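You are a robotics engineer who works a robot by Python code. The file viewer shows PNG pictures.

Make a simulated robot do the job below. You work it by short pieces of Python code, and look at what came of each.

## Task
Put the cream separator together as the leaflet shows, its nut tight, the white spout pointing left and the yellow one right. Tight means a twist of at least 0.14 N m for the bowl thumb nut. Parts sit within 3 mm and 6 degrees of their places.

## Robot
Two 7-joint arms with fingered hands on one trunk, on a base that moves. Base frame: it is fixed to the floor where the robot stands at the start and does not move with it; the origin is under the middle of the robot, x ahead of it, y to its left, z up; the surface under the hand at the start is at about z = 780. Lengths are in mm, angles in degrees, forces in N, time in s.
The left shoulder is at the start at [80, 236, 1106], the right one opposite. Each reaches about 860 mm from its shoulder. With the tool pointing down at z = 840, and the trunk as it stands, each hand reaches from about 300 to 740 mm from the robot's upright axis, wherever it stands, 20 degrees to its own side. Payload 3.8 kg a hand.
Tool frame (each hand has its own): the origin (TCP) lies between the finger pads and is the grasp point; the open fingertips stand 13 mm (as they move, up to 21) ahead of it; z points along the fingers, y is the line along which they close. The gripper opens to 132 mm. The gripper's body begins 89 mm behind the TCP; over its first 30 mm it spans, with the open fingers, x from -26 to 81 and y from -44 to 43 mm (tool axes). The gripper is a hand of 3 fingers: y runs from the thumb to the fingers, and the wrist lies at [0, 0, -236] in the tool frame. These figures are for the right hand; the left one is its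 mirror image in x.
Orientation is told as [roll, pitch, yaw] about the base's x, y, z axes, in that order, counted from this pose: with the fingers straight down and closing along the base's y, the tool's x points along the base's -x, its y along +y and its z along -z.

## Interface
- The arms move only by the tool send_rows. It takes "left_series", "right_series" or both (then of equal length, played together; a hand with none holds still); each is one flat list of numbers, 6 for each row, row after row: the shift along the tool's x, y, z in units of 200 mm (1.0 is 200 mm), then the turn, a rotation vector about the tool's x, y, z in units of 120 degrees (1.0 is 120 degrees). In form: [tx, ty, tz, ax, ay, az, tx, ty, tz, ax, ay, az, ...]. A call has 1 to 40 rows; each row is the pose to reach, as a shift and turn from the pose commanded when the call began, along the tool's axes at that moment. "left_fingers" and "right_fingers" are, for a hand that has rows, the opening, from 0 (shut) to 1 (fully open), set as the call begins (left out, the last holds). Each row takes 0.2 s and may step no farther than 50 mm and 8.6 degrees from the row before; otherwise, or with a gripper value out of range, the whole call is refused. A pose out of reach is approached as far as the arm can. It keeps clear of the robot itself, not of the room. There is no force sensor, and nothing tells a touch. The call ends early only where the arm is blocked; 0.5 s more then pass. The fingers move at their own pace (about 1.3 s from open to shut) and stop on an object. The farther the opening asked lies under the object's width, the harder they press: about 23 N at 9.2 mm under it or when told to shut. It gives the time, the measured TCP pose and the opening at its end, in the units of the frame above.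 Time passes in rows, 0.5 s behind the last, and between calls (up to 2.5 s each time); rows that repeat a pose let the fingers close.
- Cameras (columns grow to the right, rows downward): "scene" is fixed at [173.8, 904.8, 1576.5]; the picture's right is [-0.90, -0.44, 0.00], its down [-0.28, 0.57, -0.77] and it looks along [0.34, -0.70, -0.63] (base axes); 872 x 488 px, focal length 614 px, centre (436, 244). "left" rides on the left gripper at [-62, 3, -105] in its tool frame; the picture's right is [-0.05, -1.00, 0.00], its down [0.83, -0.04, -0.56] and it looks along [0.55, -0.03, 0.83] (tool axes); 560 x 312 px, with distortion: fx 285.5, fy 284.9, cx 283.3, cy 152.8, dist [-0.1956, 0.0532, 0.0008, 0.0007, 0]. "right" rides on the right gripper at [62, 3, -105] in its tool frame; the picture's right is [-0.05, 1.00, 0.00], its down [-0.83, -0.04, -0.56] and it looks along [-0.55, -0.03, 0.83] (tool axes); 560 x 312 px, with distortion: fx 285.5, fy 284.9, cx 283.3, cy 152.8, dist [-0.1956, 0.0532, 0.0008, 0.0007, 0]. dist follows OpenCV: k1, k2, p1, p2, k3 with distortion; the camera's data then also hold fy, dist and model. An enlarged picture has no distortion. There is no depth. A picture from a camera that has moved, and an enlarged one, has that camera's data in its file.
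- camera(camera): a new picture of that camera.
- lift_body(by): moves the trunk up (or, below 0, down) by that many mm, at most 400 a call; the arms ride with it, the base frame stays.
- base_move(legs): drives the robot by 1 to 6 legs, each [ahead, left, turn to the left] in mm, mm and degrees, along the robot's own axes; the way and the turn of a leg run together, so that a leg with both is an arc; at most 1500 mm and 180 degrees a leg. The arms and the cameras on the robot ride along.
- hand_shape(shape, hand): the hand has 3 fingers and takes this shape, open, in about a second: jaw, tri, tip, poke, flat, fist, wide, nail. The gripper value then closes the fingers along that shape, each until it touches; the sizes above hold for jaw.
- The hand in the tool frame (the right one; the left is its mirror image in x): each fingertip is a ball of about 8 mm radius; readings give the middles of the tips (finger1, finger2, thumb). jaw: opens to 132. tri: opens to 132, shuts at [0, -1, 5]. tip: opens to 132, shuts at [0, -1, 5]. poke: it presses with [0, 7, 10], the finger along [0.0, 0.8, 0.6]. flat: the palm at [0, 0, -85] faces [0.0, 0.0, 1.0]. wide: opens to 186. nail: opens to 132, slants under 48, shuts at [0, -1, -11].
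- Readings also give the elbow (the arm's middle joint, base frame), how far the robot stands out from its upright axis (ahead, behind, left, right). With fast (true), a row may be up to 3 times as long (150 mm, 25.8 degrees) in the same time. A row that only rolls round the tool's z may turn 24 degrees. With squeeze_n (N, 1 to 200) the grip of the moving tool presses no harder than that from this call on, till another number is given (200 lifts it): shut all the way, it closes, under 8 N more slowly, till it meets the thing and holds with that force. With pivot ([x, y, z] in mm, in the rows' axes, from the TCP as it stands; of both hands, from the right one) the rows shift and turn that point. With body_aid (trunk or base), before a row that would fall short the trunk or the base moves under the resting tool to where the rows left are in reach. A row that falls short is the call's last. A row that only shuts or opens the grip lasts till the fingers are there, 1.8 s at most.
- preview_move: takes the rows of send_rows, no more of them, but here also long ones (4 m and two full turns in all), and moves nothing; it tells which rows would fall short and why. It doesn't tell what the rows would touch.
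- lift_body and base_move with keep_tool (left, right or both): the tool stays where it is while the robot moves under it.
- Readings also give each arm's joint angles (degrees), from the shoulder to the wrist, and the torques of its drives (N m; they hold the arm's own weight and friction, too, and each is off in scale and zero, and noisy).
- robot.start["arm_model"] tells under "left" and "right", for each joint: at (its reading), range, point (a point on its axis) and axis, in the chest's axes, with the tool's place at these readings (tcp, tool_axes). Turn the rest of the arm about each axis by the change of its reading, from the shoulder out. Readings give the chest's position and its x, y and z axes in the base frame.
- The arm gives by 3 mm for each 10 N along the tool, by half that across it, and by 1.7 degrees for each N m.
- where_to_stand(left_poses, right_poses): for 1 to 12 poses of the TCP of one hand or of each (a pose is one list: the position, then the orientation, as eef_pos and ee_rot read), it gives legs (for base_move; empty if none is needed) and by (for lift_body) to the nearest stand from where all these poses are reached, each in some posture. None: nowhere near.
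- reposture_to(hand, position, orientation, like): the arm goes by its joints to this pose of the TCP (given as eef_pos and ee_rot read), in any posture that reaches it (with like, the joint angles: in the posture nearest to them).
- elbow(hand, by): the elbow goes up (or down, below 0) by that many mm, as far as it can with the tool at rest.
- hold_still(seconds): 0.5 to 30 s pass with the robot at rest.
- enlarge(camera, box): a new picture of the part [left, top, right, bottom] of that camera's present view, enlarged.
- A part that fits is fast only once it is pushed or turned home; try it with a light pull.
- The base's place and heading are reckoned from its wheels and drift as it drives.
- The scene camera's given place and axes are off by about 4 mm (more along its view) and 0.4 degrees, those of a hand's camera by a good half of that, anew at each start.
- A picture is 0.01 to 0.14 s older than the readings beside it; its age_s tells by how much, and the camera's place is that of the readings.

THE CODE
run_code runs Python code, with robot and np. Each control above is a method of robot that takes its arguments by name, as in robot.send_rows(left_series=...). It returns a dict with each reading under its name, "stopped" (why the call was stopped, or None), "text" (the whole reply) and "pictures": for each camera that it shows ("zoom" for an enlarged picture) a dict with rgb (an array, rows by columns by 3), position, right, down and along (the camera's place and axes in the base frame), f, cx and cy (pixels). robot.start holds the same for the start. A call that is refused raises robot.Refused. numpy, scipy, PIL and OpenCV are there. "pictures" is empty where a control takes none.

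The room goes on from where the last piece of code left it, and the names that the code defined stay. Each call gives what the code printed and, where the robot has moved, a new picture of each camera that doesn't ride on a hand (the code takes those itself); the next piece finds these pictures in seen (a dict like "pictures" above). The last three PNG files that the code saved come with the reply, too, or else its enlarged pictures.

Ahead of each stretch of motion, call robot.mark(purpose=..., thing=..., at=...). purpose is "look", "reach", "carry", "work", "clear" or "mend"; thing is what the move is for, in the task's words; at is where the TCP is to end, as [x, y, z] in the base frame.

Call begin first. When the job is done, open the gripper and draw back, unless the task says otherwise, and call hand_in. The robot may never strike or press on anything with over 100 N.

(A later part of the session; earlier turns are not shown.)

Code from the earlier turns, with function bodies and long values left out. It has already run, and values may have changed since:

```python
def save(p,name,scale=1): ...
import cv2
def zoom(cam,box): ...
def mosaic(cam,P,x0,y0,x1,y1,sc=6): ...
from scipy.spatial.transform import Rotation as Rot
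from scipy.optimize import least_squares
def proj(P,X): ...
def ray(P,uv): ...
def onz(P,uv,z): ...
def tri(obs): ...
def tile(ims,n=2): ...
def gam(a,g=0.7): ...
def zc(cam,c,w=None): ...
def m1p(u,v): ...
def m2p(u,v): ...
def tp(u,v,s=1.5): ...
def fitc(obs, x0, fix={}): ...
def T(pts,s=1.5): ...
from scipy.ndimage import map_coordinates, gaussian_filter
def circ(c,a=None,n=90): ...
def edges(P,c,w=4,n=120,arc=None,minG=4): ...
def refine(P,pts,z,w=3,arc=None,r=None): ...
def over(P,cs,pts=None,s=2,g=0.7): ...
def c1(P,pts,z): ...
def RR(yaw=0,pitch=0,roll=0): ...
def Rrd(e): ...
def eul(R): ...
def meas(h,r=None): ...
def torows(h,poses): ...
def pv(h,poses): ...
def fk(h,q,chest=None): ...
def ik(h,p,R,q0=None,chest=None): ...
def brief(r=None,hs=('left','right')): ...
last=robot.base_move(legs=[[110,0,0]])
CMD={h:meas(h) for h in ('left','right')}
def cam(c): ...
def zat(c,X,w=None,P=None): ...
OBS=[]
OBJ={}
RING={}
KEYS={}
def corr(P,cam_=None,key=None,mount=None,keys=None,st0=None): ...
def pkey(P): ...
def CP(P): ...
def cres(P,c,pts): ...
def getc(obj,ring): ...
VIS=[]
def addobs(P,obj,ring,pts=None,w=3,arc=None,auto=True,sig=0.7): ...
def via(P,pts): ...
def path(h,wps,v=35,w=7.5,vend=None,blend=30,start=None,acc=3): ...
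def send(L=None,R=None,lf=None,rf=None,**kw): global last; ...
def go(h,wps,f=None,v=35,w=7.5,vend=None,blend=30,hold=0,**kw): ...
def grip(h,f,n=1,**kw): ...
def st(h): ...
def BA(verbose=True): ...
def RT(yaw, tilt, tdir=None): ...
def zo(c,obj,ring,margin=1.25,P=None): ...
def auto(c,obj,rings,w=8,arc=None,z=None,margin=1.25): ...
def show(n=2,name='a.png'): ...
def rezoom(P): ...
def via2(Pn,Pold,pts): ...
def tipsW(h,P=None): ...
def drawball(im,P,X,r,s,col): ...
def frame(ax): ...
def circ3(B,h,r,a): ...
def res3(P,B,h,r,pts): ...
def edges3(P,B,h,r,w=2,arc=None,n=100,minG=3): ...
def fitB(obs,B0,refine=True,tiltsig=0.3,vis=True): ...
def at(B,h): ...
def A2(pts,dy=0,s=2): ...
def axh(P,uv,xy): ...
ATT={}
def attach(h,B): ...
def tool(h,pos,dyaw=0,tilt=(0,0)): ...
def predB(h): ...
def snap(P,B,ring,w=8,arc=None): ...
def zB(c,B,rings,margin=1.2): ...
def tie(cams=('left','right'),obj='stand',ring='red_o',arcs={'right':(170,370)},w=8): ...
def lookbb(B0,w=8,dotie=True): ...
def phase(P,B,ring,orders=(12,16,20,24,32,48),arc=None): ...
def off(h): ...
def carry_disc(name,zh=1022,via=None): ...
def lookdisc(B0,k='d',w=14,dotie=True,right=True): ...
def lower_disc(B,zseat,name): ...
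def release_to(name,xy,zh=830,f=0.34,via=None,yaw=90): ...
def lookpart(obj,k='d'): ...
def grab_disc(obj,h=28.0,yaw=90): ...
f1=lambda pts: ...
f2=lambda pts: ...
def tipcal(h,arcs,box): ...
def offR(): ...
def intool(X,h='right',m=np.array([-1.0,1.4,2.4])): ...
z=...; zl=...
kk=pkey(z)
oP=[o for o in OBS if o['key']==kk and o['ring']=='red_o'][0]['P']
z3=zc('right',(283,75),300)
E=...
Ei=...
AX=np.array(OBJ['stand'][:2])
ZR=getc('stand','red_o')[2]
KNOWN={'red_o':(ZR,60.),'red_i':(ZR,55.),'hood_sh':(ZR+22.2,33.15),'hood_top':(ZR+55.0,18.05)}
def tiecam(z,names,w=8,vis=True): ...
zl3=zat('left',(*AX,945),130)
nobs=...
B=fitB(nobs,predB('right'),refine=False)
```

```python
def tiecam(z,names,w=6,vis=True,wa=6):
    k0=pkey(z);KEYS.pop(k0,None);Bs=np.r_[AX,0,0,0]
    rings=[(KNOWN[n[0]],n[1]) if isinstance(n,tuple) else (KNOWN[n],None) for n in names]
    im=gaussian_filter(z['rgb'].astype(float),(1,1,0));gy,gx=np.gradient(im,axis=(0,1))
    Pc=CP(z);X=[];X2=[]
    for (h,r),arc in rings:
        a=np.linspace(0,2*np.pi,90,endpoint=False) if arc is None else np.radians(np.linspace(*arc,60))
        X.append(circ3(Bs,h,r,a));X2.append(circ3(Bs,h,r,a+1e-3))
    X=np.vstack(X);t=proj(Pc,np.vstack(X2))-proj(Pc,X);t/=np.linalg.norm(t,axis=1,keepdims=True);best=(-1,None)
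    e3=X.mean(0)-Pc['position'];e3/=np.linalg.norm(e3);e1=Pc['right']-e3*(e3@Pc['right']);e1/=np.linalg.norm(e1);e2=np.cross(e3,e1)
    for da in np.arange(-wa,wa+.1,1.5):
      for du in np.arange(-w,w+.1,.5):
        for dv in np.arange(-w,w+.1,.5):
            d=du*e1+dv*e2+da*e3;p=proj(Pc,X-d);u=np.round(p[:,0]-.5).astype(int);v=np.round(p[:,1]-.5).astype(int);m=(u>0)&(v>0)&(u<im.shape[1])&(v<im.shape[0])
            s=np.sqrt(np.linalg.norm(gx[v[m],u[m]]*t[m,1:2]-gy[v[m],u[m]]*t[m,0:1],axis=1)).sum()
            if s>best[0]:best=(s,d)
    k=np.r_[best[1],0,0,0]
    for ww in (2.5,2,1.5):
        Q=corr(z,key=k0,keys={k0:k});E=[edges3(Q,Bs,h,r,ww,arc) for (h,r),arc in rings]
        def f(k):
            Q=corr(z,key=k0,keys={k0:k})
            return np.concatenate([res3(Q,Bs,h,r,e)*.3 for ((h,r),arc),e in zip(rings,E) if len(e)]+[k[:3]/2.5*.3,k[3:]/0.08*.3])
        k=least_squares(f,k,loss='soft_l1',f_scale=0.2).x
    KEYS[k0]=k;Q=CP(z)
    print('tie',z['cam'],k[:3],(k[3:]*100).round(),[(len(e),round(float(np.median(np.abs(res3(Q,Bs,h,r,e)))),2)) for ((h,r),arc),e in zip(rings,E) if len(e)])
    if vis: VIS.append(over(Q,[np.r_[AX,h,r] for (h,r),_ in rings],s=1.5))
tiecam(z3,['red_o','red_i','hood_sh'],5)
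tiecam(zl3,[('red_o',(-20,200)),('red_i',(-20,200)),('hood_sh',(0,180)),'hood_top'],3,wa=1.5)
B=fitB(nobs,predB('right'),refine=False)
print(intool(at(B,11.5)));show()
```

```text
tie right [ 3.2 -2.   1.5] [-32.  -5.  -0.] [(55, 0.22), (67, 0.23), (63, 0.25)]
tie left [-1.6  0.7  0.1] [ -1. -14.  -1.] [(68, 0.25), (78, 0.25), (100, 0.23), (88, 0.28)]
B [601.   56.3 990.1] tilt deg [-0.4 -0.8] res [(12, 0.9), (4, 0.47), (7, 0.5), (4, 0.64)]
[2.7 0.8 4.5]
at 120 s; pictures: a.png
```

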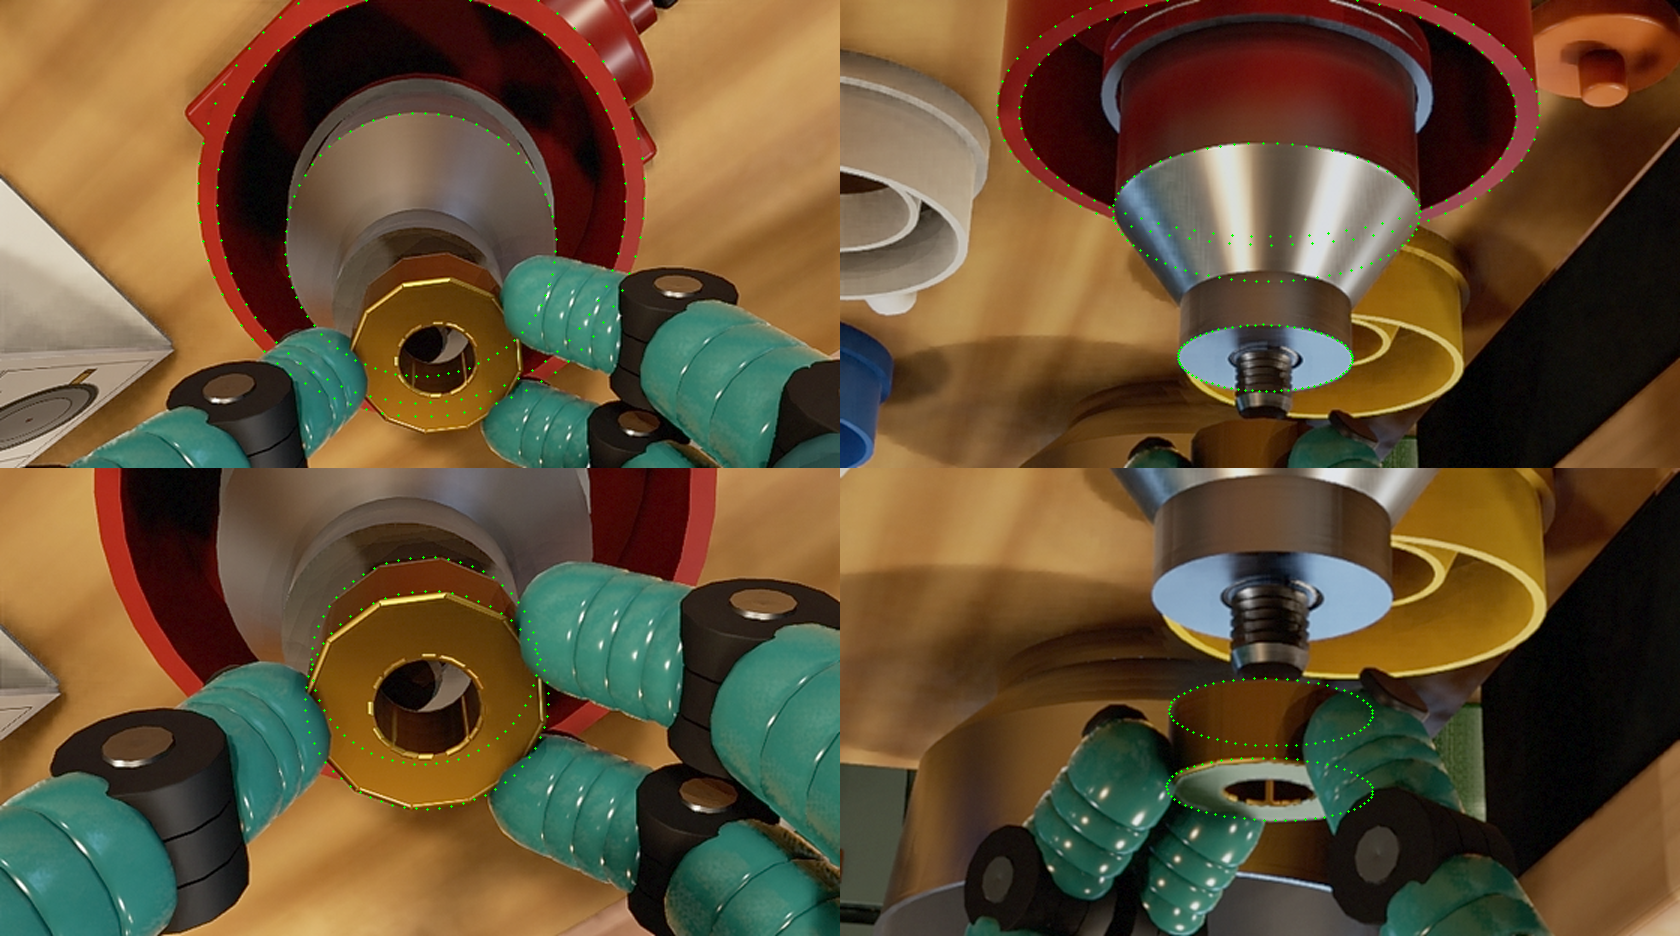

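```python
attach('right',np.r_[B[:3],0,0]);print(ATT['right'][0])
robot.mark(purpose='carry',thing='bowl thumb nut',at=list(map(float,tool('right',[*AX,981])[0])))
send(R=[tool('right',[AX[0]+dx,AX[1]+dy,zz]) for dx,dy,zz in ((0.3,-2,990),(0,0,989.5),(0,0,988),(0,0,986),(0,0,984),(0,0,982),(0,0,981))]);st('right')
def looknut(B0):
    z3=zc('right',(283,75),300);z3['cam']='right';tiecam(z3,['red_o','red_i','hood_sh'],5,vis=False)
    zl3=zat('left',(*AX,945),130);tiecam(zl3,[('red_o',(-20,200)),('red_i',(-20,200)),('hood_sh',(0,180))],3,wa=1.5,vis=False)
    z=zc('right',(287,125),200);z['cam']='right';zl=zat('left',(*AX,985))
    B=fitB([snap(z,B0,(11.5,14.7),14),snap(z,B0,(11.3,6.7),14),snap(zl,B0,(11.5,14.7),8)],B0,tiltsig=0.02)
    return B
B=looknut(predB('right'));show()
```

```text
[ 3.3  1.4 15.8]
t 121.7 right [597.3  63.7 997.5] [  0.1   0.  139.9] err [-1.4 -0.5  0.7] [-0.1  0.1 -0.1] w 22.3 tips [[12.2, 20.3, 4.8], [-12.1, 17.0, 4.6], [-0.2, -18.2, 4.1]]
    q [122.6, 28.3, -68.0, 75.8, 98.4, -100.2, -154.2] tq [18.47, 6.03, 6.58, -1.07, 0.08, -0.01, -0.01] chest [133.8, -0.1, 1102.5]
tie right [ 2.7 -1.   0.2] [-1. -4. -0.] [(50, 0.2), (59, 0.06), (21, 0.32)]
tie left [-0.7  5.  -6. ] [-111.   13.   -0.] [(46, 0.27), (49, 0.35), (97, 0.18)]
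B [599.7  59.9 981.1] tilt deg [-1.2 -0.2] res [(60, 0.58), (88, 0.64), (56, 0.44)]
at 122 s; pictures: scene, a.png
```

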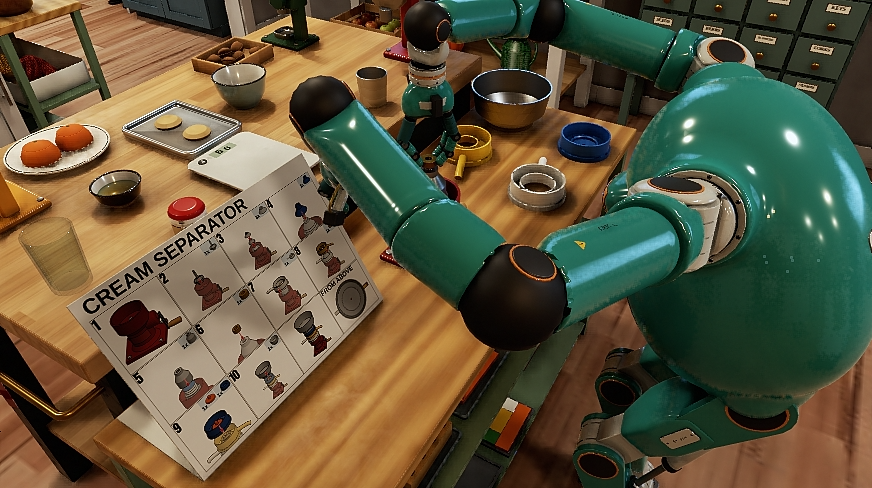

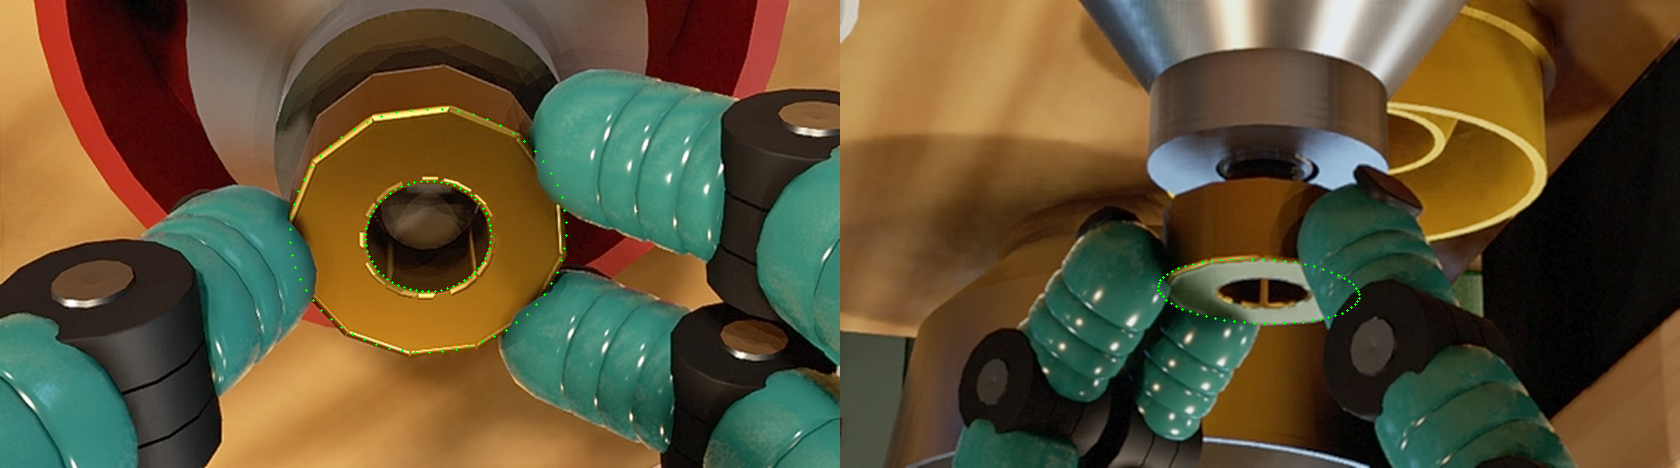

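```python
send(R=[tool('right',[*AX,zz]) for zz in (980,979,978,977)]);st('right')
def nutz(show_=True):
    """height of nut top against hood, from the left camera"""
    zl3=zat('left',(*AX,945),130)
    k0=pkey(zl3);KEYS[k0]=np.array([-1.3,.7,.1,0,0,0]);Bs=np.r_[AX,0,0,0];k=KEYS[k0].copy()
    rings=[(KNOWN['red_o'],(0,180)),(KNOWN['hood_sh'],(10,170))]
    for ww in (5,2.5,1.5):
        Q=corr(zl3,key=k0,keys={k0:k});E=[edges3(Q,Bs,h,r,ww,arc) for (h,r),arc in rings]
        f=lambda t:np.concatenate([res3(corr(zl3,key=k0,keys={k0:np.r_[t,0,0,0]}),Bs,h,r,e)*.3 for ((h,r),arc),e in zip(rings,E)]+[(t-[-1.3,.7,.1])/1*.3])
        k=np.r_[least_squares(f,k[:3],loss='soft_l1',f_scale=0.2).x,0,0,0]
    KEYS[k0]=k
    zl=zat('left',(*AX,980));Q=CP(zl);im=cv2.resize(gam(zl),None,fx=2,fy=2,interpolation=cv2.INTER_CUBIC)
    for zz in range(972,996,2):
        q=proj(Q,[AX[0],AX[1]+14.7,zz])[0]*2;cv2.line(im,(int(q[0])-6,int(q[1])),(int(q[0])+6,int(q[1])),(0,255,0),1)
        if zz%4==0: cv2.putText(im,str(zz),(int(q[0])+8,int(q[1])+4),0,0.4,(0,255,0),1)
    print('left key',k[:3]);VIS.append(im[100:560,300:860])
nutz();z=zc('right',(287,125),200);VIS.append(cv2.resize(gam(z),None,fx=1.5,fy=1.5));show()
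```

```text
t 122.8 right [597.9  64.  995.9] [  0.    0.1 139.9] err [-0.8 -0.2  3.1] [-0.1 -0.1 -0.1] w 21.8 tips [[12.2, 20.3, 4.8], [-12.0, 17.7, 4.5], [0.3, -20.1, 4.3]]
    q [122.4, 28.1, -68.0, 75.7, 98.1, -100.0, -154.2] tq [15.04, 4.13, 4.78, -0.8, 0.2, 0.09, 0.01] chest [133.5, -0.2, 1102.6]
left key [-1.2  1.   0.6]
at 123 s; pictures: scene, a.png
```

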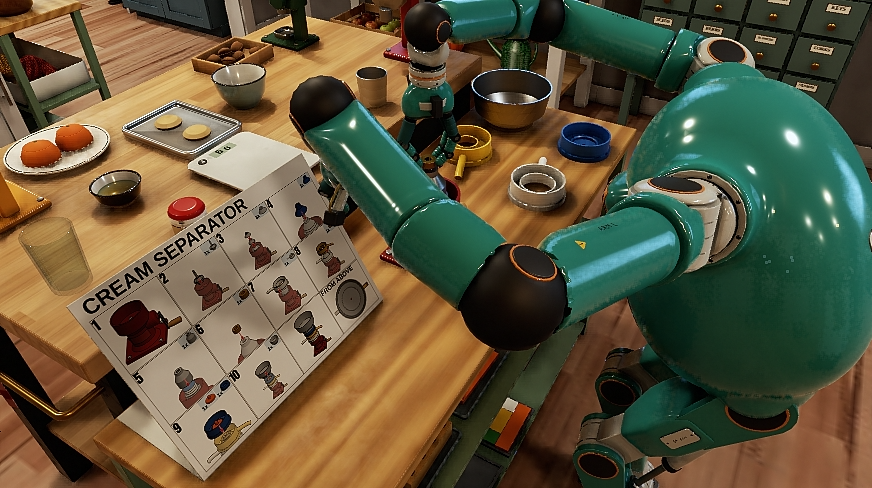

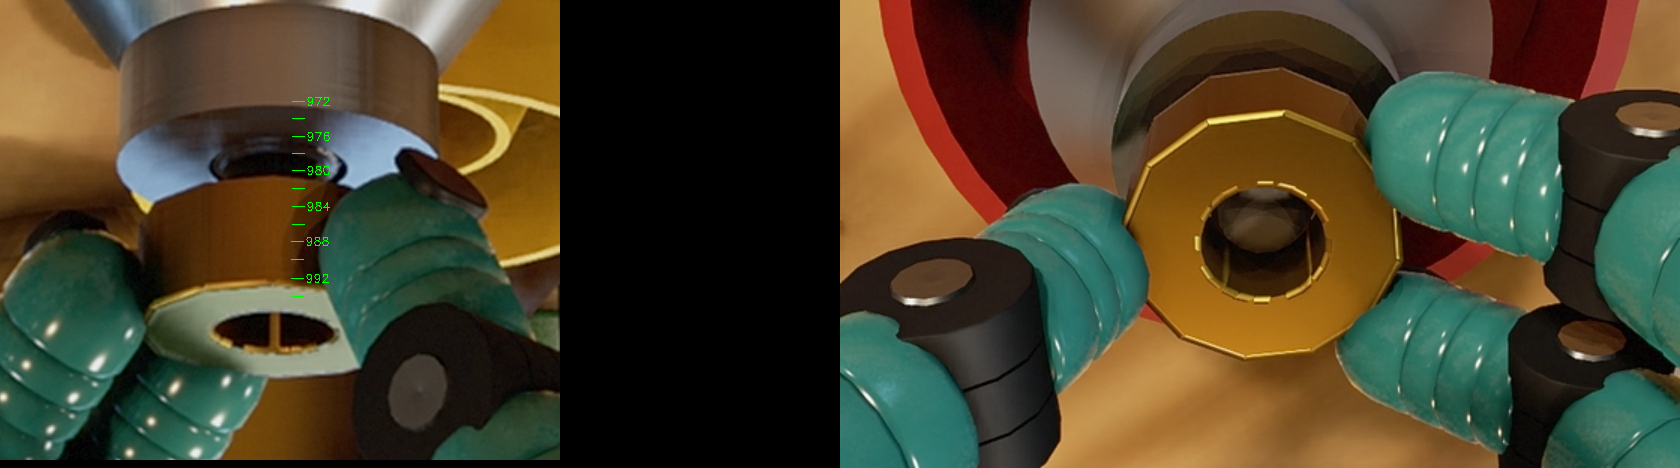

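```python
def roll(h,ang,dz=0,piv=(0,0,0),step=20,f=None,ease=True,**kw):
    """turn about the tool's z (positive: clockwise from above) through piv, advancing dz along the tool"""
    global last
    n=int(np.ceil(abs(ang)/step))+(1 if ease and abs(ang)>2*step else 0)
    inc=np.ones(n)
    if ease and n>2: inc[0]=inc[-1]=0.5
    s=np.cumsum(inc)/inc.sum();rows=[]
    for t in s: rows+=[0,0,dz*t/200,0,0,ang*t/120]
    a={h+'_series':[float(x) for x in rows]}
    if f is not None:a[h+'_fingers']=float(f)
    if np.any(piv): a['pivot']=[float(x) for x in piv]
    last=robot.send_rows(**a,**kw)
    p,R=CMD[h];Rn=R@Rot.from_euler('z',ang,degrees=True).as_matrix();pv_=np.array(piv,float)
    CMD[h]=(p+R@pv_+R[:,2]*dz-Rn@pv_,Rn)
    if last['stopped']: print('STOPPED',last['stopped']);CMD[h]=meas(h)
    st(h)
robot.mark(purpose='work',thing='bowl thumb nut',at=[AX[0],AX[1],989.])
try:
    roll('right',310,dz=0.0,piv=(3.3,1.4,0))
except robot.Refused as e: print('refused',e)
nutz();z=zc('right',(287,125),200);VIS.append(cv2.resize(gam(z),None,fx=1.5,fy=1.5));show()
```

```text
t 126.6 right [595.5  61.7 994.8] [   0.2    0.2 -170.4] err [-1.4 -0.1  2. ] [-0.2 -0.2 -0.4] w 20.9 tips [[12.2, 20.3, 4.8], [-12.3, 16.7, 4.8], [-0.5, -18.9, 4.0]]
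    q [138.2, 31.3, -93.4, 77.0, 118.3, -83.3, 151.2] tq [15.82, 4.95, 4.13, -2.77, 0.19, -0.05, -0.05] chest [134.1, -0.3, 1098.9]
left key [-1.1  0.2 -0.1]
at 127 s; pictures: scene, a.png
```

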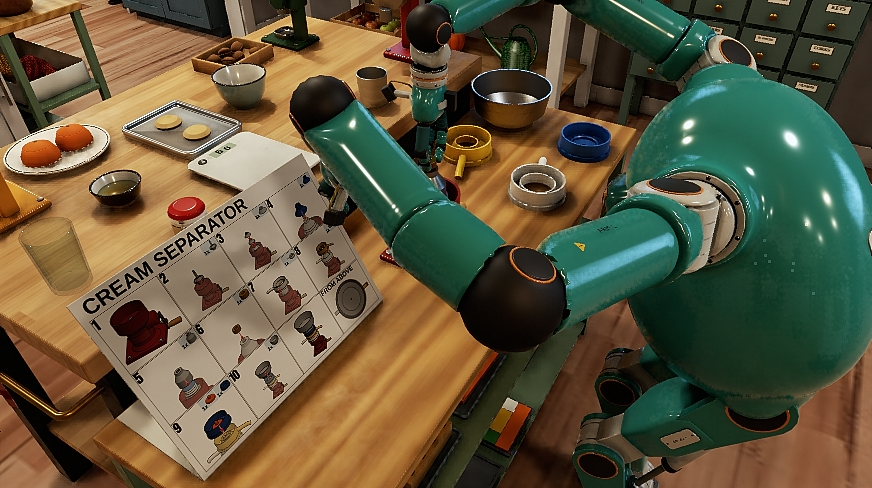

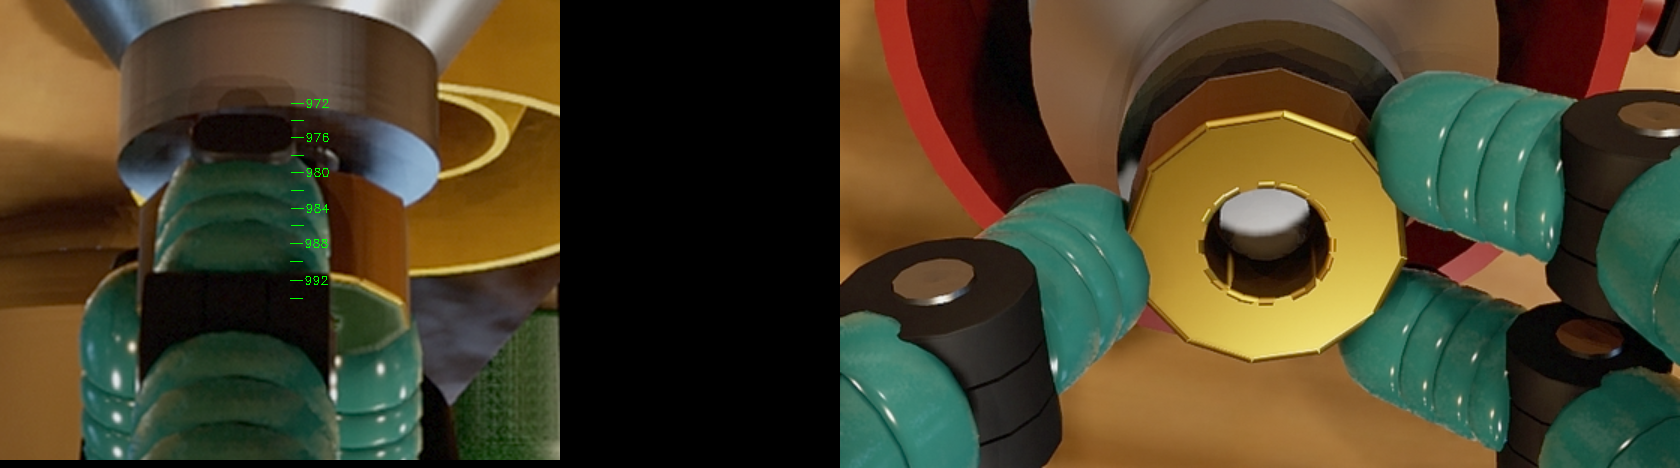

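```python
PIV=(0,1.3,0)
def rewind(ang,ztcp):
    p,R=CMD['right'];tgt=np.r_[AX,ztcp]-R@np.array(PIV)
    ps=[(p,R),((p+tgt)/2,R),(tgt,R)]
    n=int(np.ceil(ang/22.5))+1;inc=np.ones(n);inc[0]=inc[-1]=0.5;s=np.cumsum(inc)/inc.sum()
    d=R.T@(tgt-p)/200;rows=[0]*6+list(d*.5)+[0,0,0]+list(d)+[0,0,0]
    for t in s: rows+=list(d)+[0,0,-ang*t/120]
    global last
    last=robot.send_rows(right_series=[float(x) for x in rows],right_fingers=0.32,pivot=list(map(float,PIV)))
    Rn=R@Rot.from_euler('z',-ang,degrees=True).as_matrix();CMD['right']=(np.r_[AX,ztcp]-Rn@np.array(PIV),Rn)
    if last['stopped']: print('STOPPED',last['stopped']);CMD['right']=meas('right')
    st('right')
rewind(312,992.5)
nutz();z=zc('right',(287,125),200);VIS.append(cv2.resize(gam(z),None,fx=1.5,fy=1.5));show()
```

```text
t 131.5 right [600.3  62.1 992.9] [  0.    0.  142.2] err [-0.8  0.1  0.4] [0.  0.  0.2] w 43.4 tips [[12.3, 28.6, 4.5], [-12.0, 29.3, 4.9], [0.3, -30.8, 3.9]]
    q [123.3, 28.6, -69.2, 75.7, 99.1, -99.2, -156.9] tq [18.19, 6.33, 6.49, -1.26, 0.03, -0.02, -0.01] chest [134.3, -0.3, 1098.7]
left key [-1.2 -0.3 -0.2]
at 131 s; pictures: scene, a.png
```

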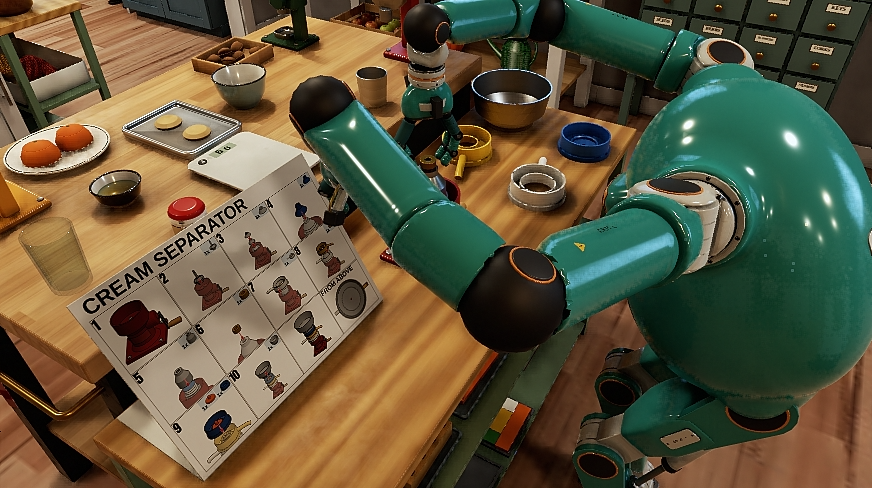

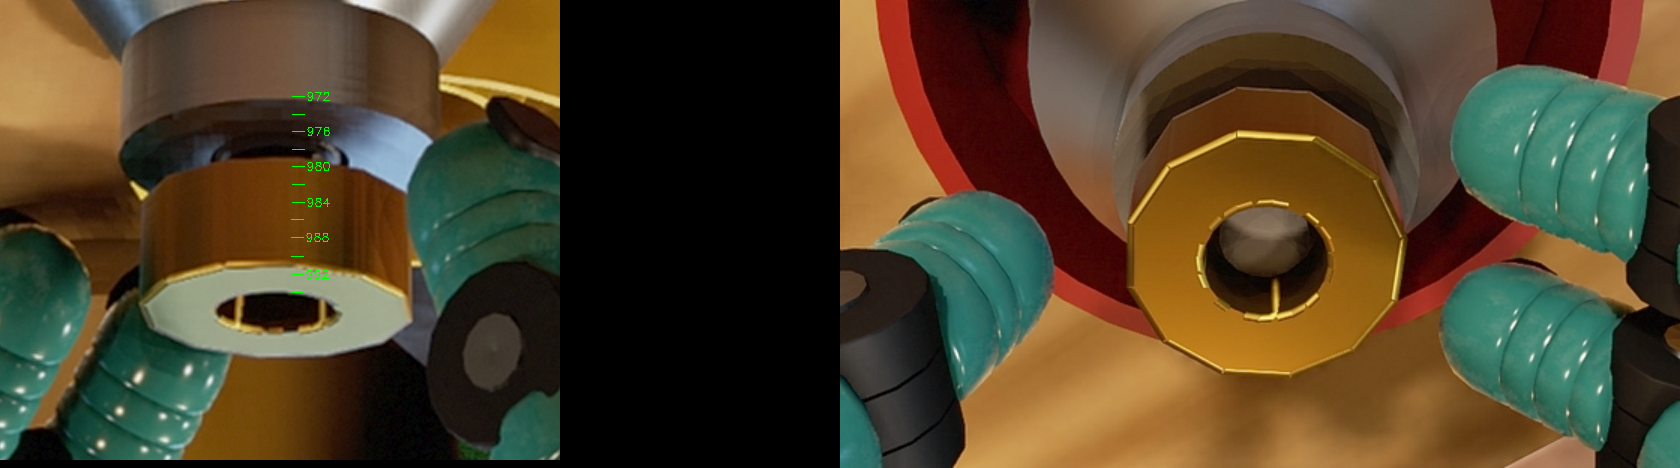

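```python
grip('right',0.0,squeeze_n=8)
roll('right',315,dz=2.2,piv=PIV,step=22.5)
rewind(315,990.8)
nutz();z=zc('right',(287,125),200);VIS.append(cv2.resize(gam(z),None,fx=1.5,fy=1.5));show()
```

```text
t 133.0 right [600.3  61.8 993.2] [  0.    0.1 142.1] err [-0.8 -0.2  0.7] [-0.1 -0.1  0.1] w 23.1 tips [[11.7, 19.0, 5.4], [-12.5, 16.8, 5.3], [-0.2, -20.9, 4.1]]
    q [123.3, 28.7, -69.2, 75.7, 99.1, -99.2, -156.7] tq [17.8, 5.62, 6.23, -1.38, -0.12, 0.3, -0.03] chest [134.3, -0.4, 1098.6]
t 136.4 right [598.7  61.3 991.6] [   0.2    0.1 -173.3] err [-1.5 -1.   1.3] [-0.2 -0.1 -0.3] w 22.3 tips [[12.8, 17.9, 5.3], [-12.5, 16.8, 5.3], [-0.2, -20.9, 4.1]]
    q [137.4, 30.9, -92.9, 76.1, 117.6, -83.7, 153.7] tq [16.67, 5.2, 4.8, -3.31, 0.02, 0.48, -0.01] chest [133.9, -0.5, 1099.1]
t 141.2 right [601.2  62.2 991.9] [  0.1  -0.2 142.2] err [0.1 0.2 1.1] [0.  0.2 0.2] w 41.8 tips [[12.5, 28.7, 6.2], [-12.3, 30.4, 5.7], [0.0, -30.2, 4.3]]
    q [122.5, 28.5, -68.2, 75.7, 98.2, -99.9, -156.9] tq [17.88, 5.36, 6.24, -1.51, 0.05, -0.01, -0.02] chest [134.4, -0.4, 1098.6]
left key [-1.1  0.3 -0.2]
at 141 s; pictures: scene, a.png
```

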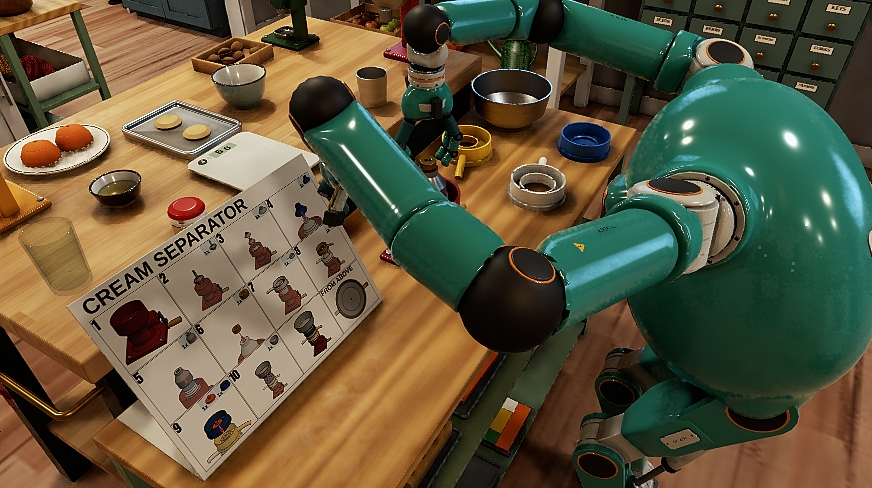

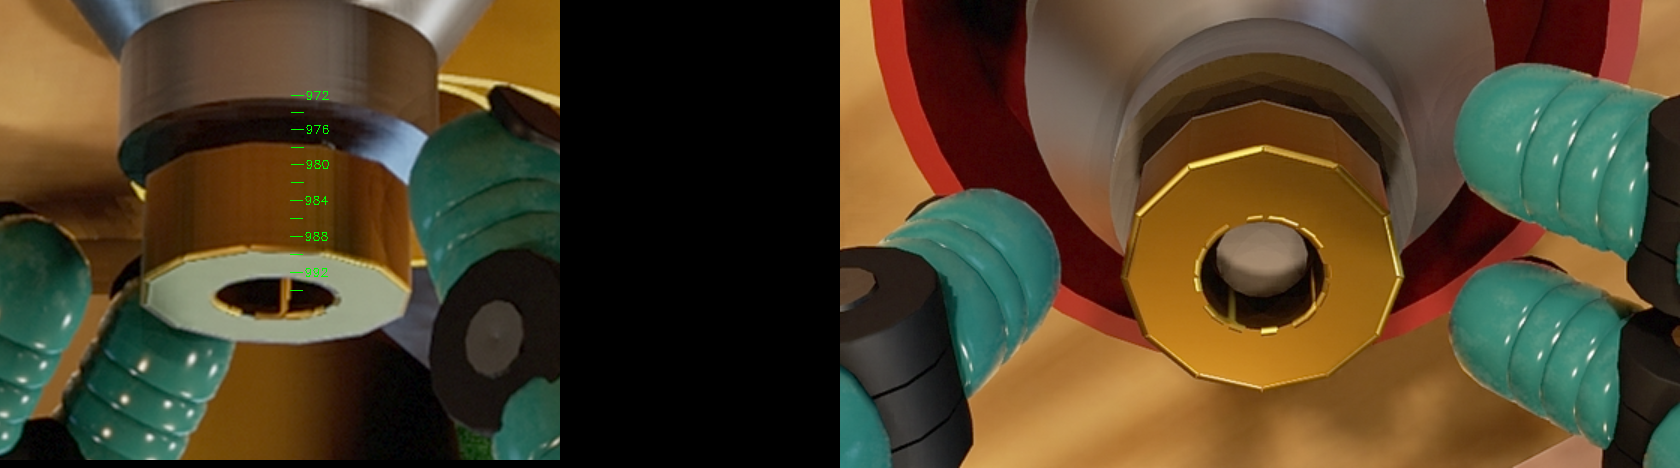

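```python
grip('right',0.0,squeeze_n=8)
roll('right',315,dz=1.8,piv=PIV,step=22.5)
rewind(315,989.0)
nutz()
grip('right',0.0,squeeze_n=8)
zA=zc('right',(287,125),200)
roll('right',315,dz=1.8,piv=PIV,step=22.5)
zB_=zc('right',(287,125),200)
nutz();VIS.append(cv2.resize(gam(zA),None,fx=1.5,fy=1.5));VIS.append(cv2.resize(gam(zB_),None,fx=1.5,fy=1.5));show()
```

```text
t 142.6 right [600.8  61.8 990.8] [  0.1  -0.1 142.1] err [-0.3 -0.2  0. ] [-0.   0.1  0.1] w 23.5 tips [[12.4, 18.0, 5.2], [-11.8, 19.0, 5.3], [0.2, -21.0, 3.8]]
    q [122.4, 28.5, -68.2, 75.7, 98.2, -99.9, -156.7] tq [18.54, 5.59, 6.26, -1.65, -0.01, 0.07, 0.0] chest [134.4, -0.3, 1098.6]
t 146.0 right [598.9  62.4 988.2] [   0.2    0.3 -173.1] err [-1.3  0.1 -0.8] [-0.2 -0.3 -0.1] w 22.8 tips [[12.4, 18.0, 5.2], [-11.8, 19.0, 5.3], [0.2, -21.0, 3.8]]
    q [137.0, 31.2, -92.4, 76.5, 116.9, -83.7, 154.0] tq [17.31, 6.04, 5.4, -3.65, 0.1, 0.2, -0.04] chest [134.3, -0.4, 1098.6]
t 150.9 right [601.1  62.  987.5] [ -0.3  -0.1 142.2] err [-0.   0.  -1.5] [ 0.3 -0.1  0.2] w 41.2 tips [[11.9, 29.6, 4.7], [-11.7, 29.0, 5.6], [-0.3, -29.7, 4.2]]
    q [121.5, 28.6, -68.6, 76.5, 97.7, -98.8, -156.7] tq [18.25, 6.07, 6.21, -0.74, 0.04, 0.15, 0.06] chest [133.7, 1.4, 1102.0]
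left key [-0.9  0.3 -0. ]
t 152.2 right [601.1  61.9 987.6] [ -0.2   0.1 142.1] err [-0.  -0.1 -1.4] [ 0.1 -0.2  0.1] w 22.2 tips [[11.9, 19.1, 4.7], [-12.4, 17.5, 6.2], [-0.1, -19.5, 4.5]]
    q [121.6, 28.6, -68.6, 76.5, 97.7, -98.8, -156.5] tq [17.78, 5.35, 6.13, -1.41, -0.06, 0.17, -0.01] chest [133.8, 1.3, 1102.0]
t 155.7 right [600.6  62.3 987.2] [   0.3   -0.1 -173. ] err [0.4 0.  0. ] [-0.3  0.1  0. ] w 22.1 tips [[11.9, 19.1, 4.7], [-12.4, 17.5, 6.2], [-0.1, -19.5, 4.5]]
    q [136.7, 30.9, -92.2, 76.2, 116.8, -84.0, 153.9] tq [18.15, 6.4, 5.94, -3.43, 0.05, 0.3, 0.06] chest [134.5, -0.6, 1099.5]
left key [-1.5  2.   2. ]
at 156 s; pictures: scene, a.png
```

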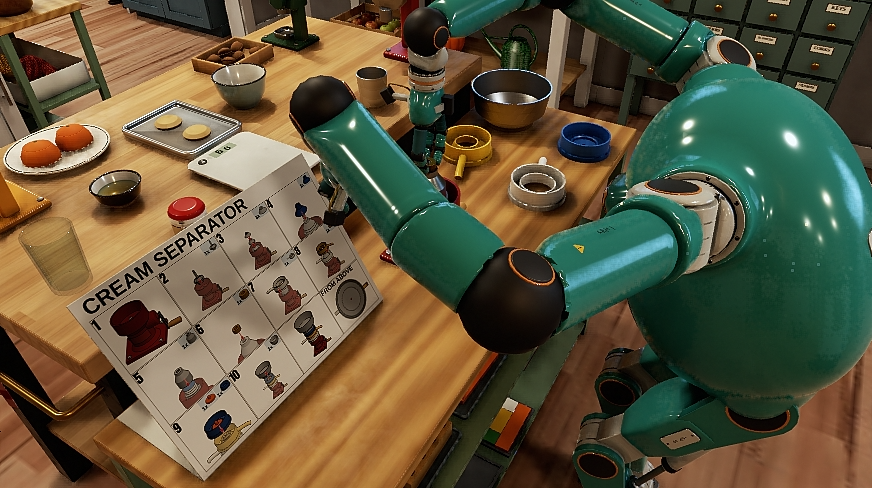

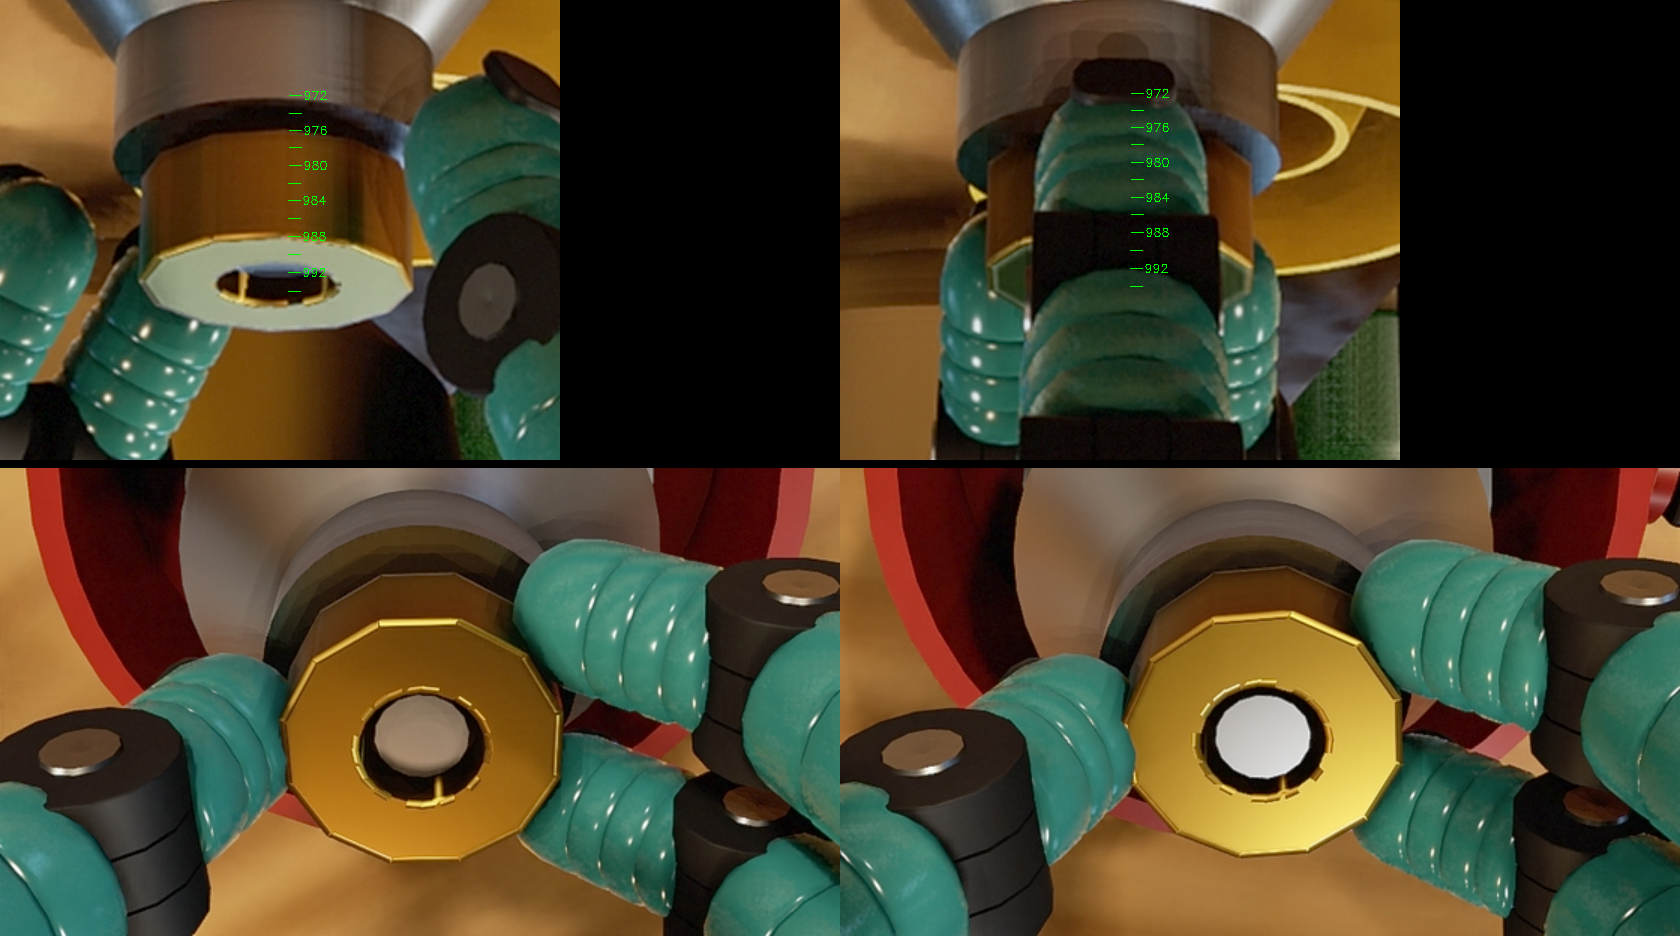

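```python
rewind(315,987.6)
nutz()
grip('right',0.0,squeeze_n=14)
zA=zc('right',(287,125),200)
roll('right',120,dz=0.7,piv=PIV,step=22.5)
zB_=zc('right',(287,125),200)
nutz();VIS.append(cv2.resize(gam(zA),None,fx=1.5,fy=1.5));VIS.append(cv2.resize(gam(zB_),None,fx=1.5,fy=1.5));show()
```

```text
t 160.5 right [600.8  62.5 987.6] [  0.    0.1 142.2] err [-0.3  0.5  0. ] [-0.1 -0.1  0.2] w 41.9 tips [[12.0, 28.7, 5.2], [-11.4, 29.2, 4.4], [-0.2, -30.0, 4.1]]
    q [122.0, 28.4, -68.2, 76.0, 97.6, -99.7, -156.7] tq [18.09, 5.87, 6.2, -0.93, 0.06, 0.1, 0.02] chest [134.5, -0.5, 1099.6]
left key [-1.2  1.8  1.6]
t 161.8 right [600.9  62.5 987.7] [ -0.1   0.  141.9] err [-0.2  0.5  0.1] [ 0.1 -0.1 -0.1] w 23.5 tips [[11.7, 18.9, 5.0], [-11.7, 19.9, 5.6], [-0.6, -20.2, 3.3]]
    q [122.1, 28.4, -68.3, 76.0, 97.6, -99.6, -156.4] tq [17.71, 5.19, 6.15, -1.35, 0.16, -0.03, -0.05] chest [134.4, -0.5, 1099.6]
t 163.7 right [598.8  58.7 986.9] [-0.1  0.1 21.7] err [-2.  -1.1  0. ] [-0.1  0.1 -0.3] w 22.6 tips [[12.4, 18.7, 4.8], [-11.7, 19.9, 5.6], [-0.2, -19.2, 3.7]]
    q [125.2, 30.0, -74.8, 76.7, 102.6, -94.9, -36.8] tq [18.65, 4.74, 6.27, -1.24, 0.26, 0.33, -0.03] chest [133.0, 0.4, 1101.9]
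left key [-2.1  2.6  2.4]
at 164 s; pictures: scene, a.png
```

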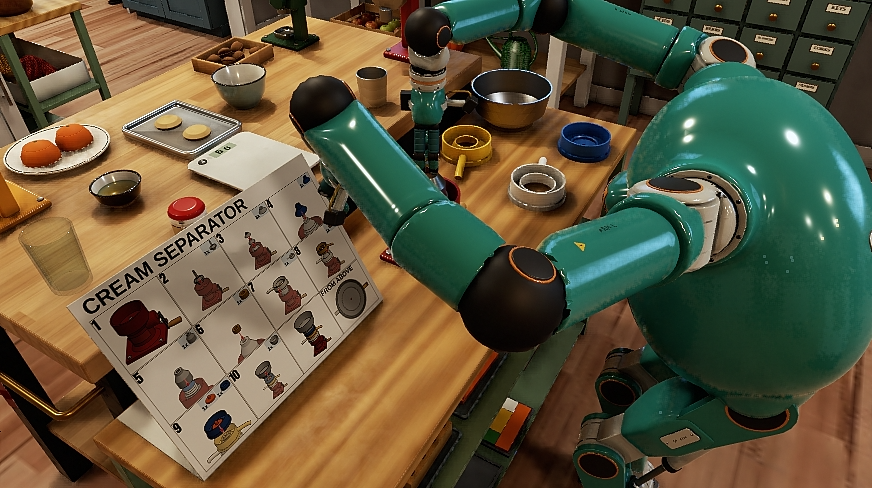

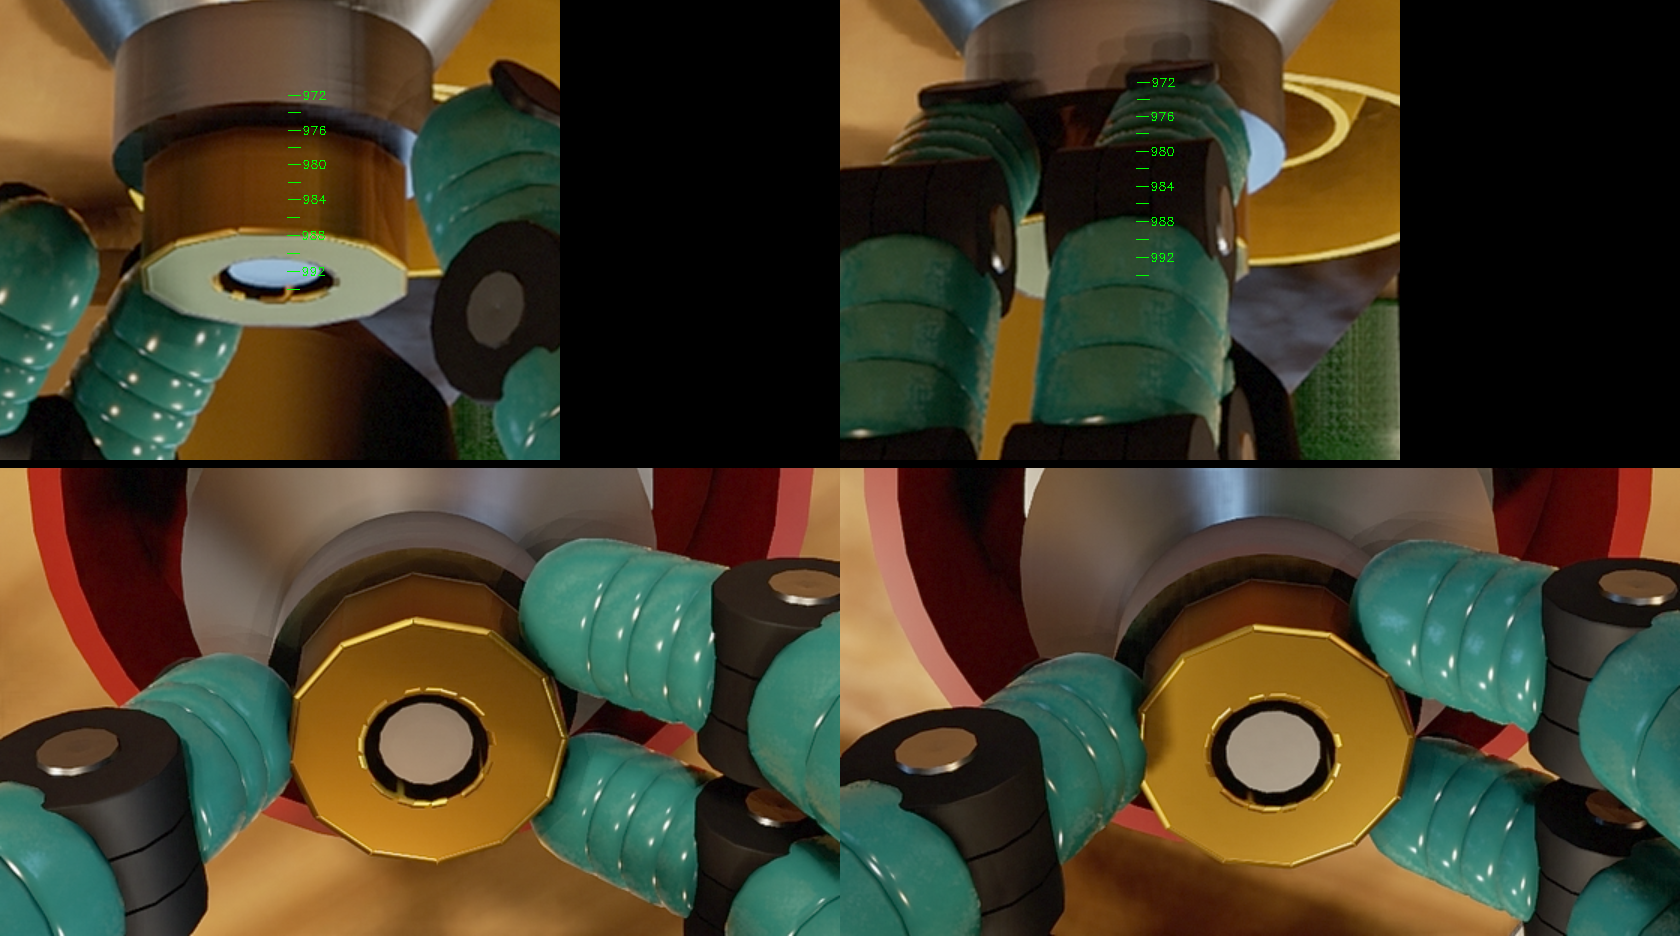

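```python
done=0
while done<190:
    roll('right',39,dz=0.2,piv=PIV,step=20);done+=39
    zB_=zc('right',(287,125),200);VIS.append(gam(zB_))
    if abs(last['right_joint torques'][6])>0.11: break
print(done);show(3)
```

```text
t 164.6 right [598.2  60.  986.6] [ -0.2   0.  -17.2] err [-1.8  0.3 -0.1] [-0.2  0.1 -0.2] w 22.7 tips [[12.4, 18.7, 4.8], [-11.7, 19.9, 5.6], [-0.2, -19.2, 3.7]]
    q [128.1, 30.8, -77.6, 77.1, 105.5, -93.3, 1.9] tq [18.51, 6.82, 6.49, -2.15, 0.02, 0.29, 0.01] chest [135.8, -0.3, 1097.2]
t 165.4 right [597.4  60.6 986.9] [  0.    0.1 -56.1] err [-1.9  0.4  0.4] [ 0.1  0.1 -0.1] w 21.7 tips [[12.4, 18.7, 4.8], [-11.7, 19.9, 5.6], [-0.2, -19.2, 3.7]]
    q [128.5, 30.8, -80.0, 77.1, 106.9, -91.2, 40.2] tq [18.28, 6.94, 5.78, -2.71, -0.26, -0.24, 0.2] chest [132.8, 0.4, 1101.4]
78
at 165 s; pictures: scene, a.png
```

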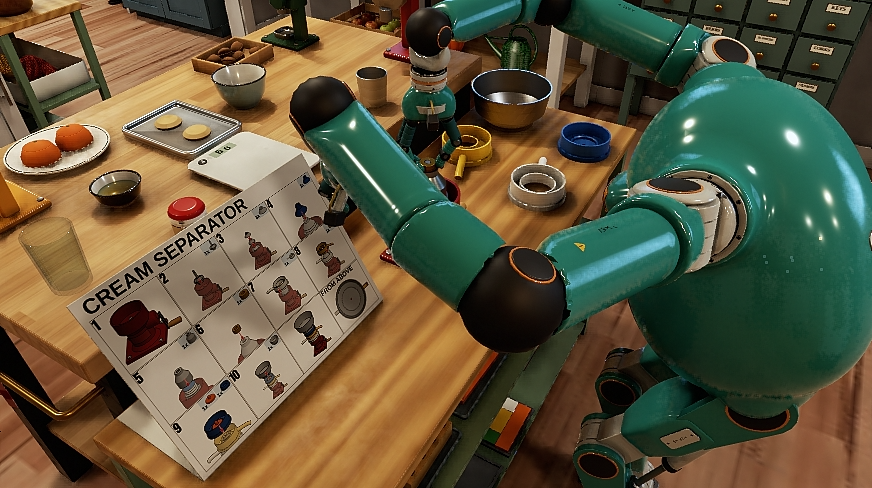

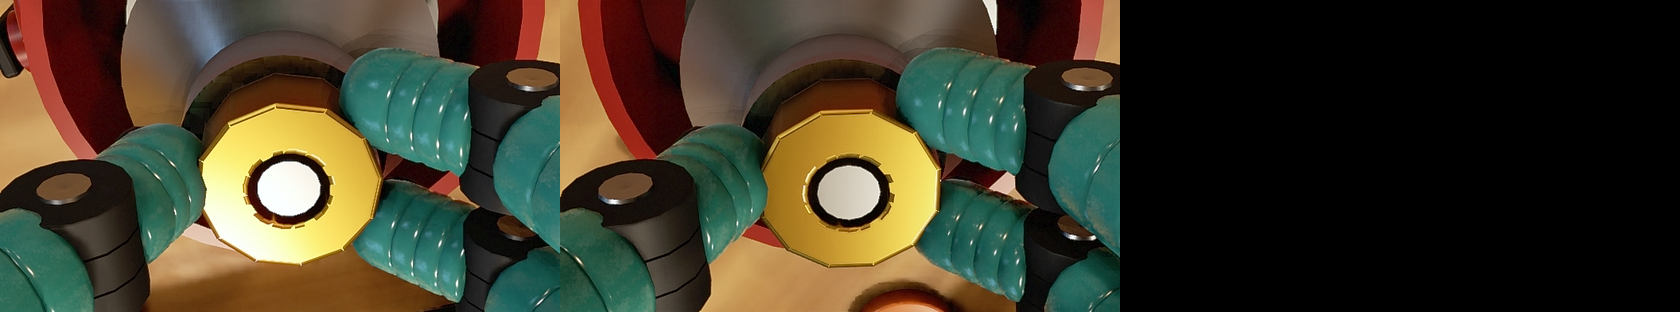

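```python
def nutphase():
    z=zc('right',(287,125),200);z['cam']='right';Q=CP(z)
    B0=np.r_[AX,974.,0,0];ob=snap(z,B0,(11.5,14.7),20);c=onz(Q,ob[2],985.5).mean(0)
    ph=phase(z,np.r_[c[:2],974,0,0],(11.5,14.7),(12,));VIS.append(gam(z));return ph
print(nutphase())
roll('right',12,dz=0.0,piv=PIV,step=4,ease=False,squeeze_n=22,f=0.0);print(nutphase())
roll('right',8,dz=0.0,piv=PIV,step=4,ease=False);print(nutphase())
show(3)
```

```text
{12: (0.116, -12.6)}
t 166.4 right [597.4  61.4 987.2] [  0.    0.2 -67.5] err [-1.7  0.9  0.7] [0.2 0.1 0.5] w 21.7 tips [[11.5, 17.8, 5.0], [-11.9, 19.7, 4.1], [0.8, -17.8, 3.1]]
    q [128.8, 30.8, -80.4, 76.9, 107.3, -90.8, 51.6] tq [17.22, 8.2, 5.65, -3.09, -0.66, -0.05, 0.27] chest [132.9, 0.3, 1101.3]
{12: (0.081, 10.7)}
t 167.3 right [597.2  61.7 987.2] [  0.4   0.2 -75.8] err [-1.9  1.   0.7] [ 0.3 -0.3  0.2] w 21.8 tips [[11.7, 17.7, 4.6], [-11.9, 19.7, 4.1], [0.8, -17.8, 3.1]]
    q [129.0, 30.9, -80.8, 77.3, 107.4, -90.4, 60.1] tq [17.59, 7.68, 5.28, -2.57, -0.36, -0.21, 0.18] chest [133.0, 0.4, 1101.3]
{12: (0.127, 2.1)}
at 167 s; pictures: scene, a.png
```

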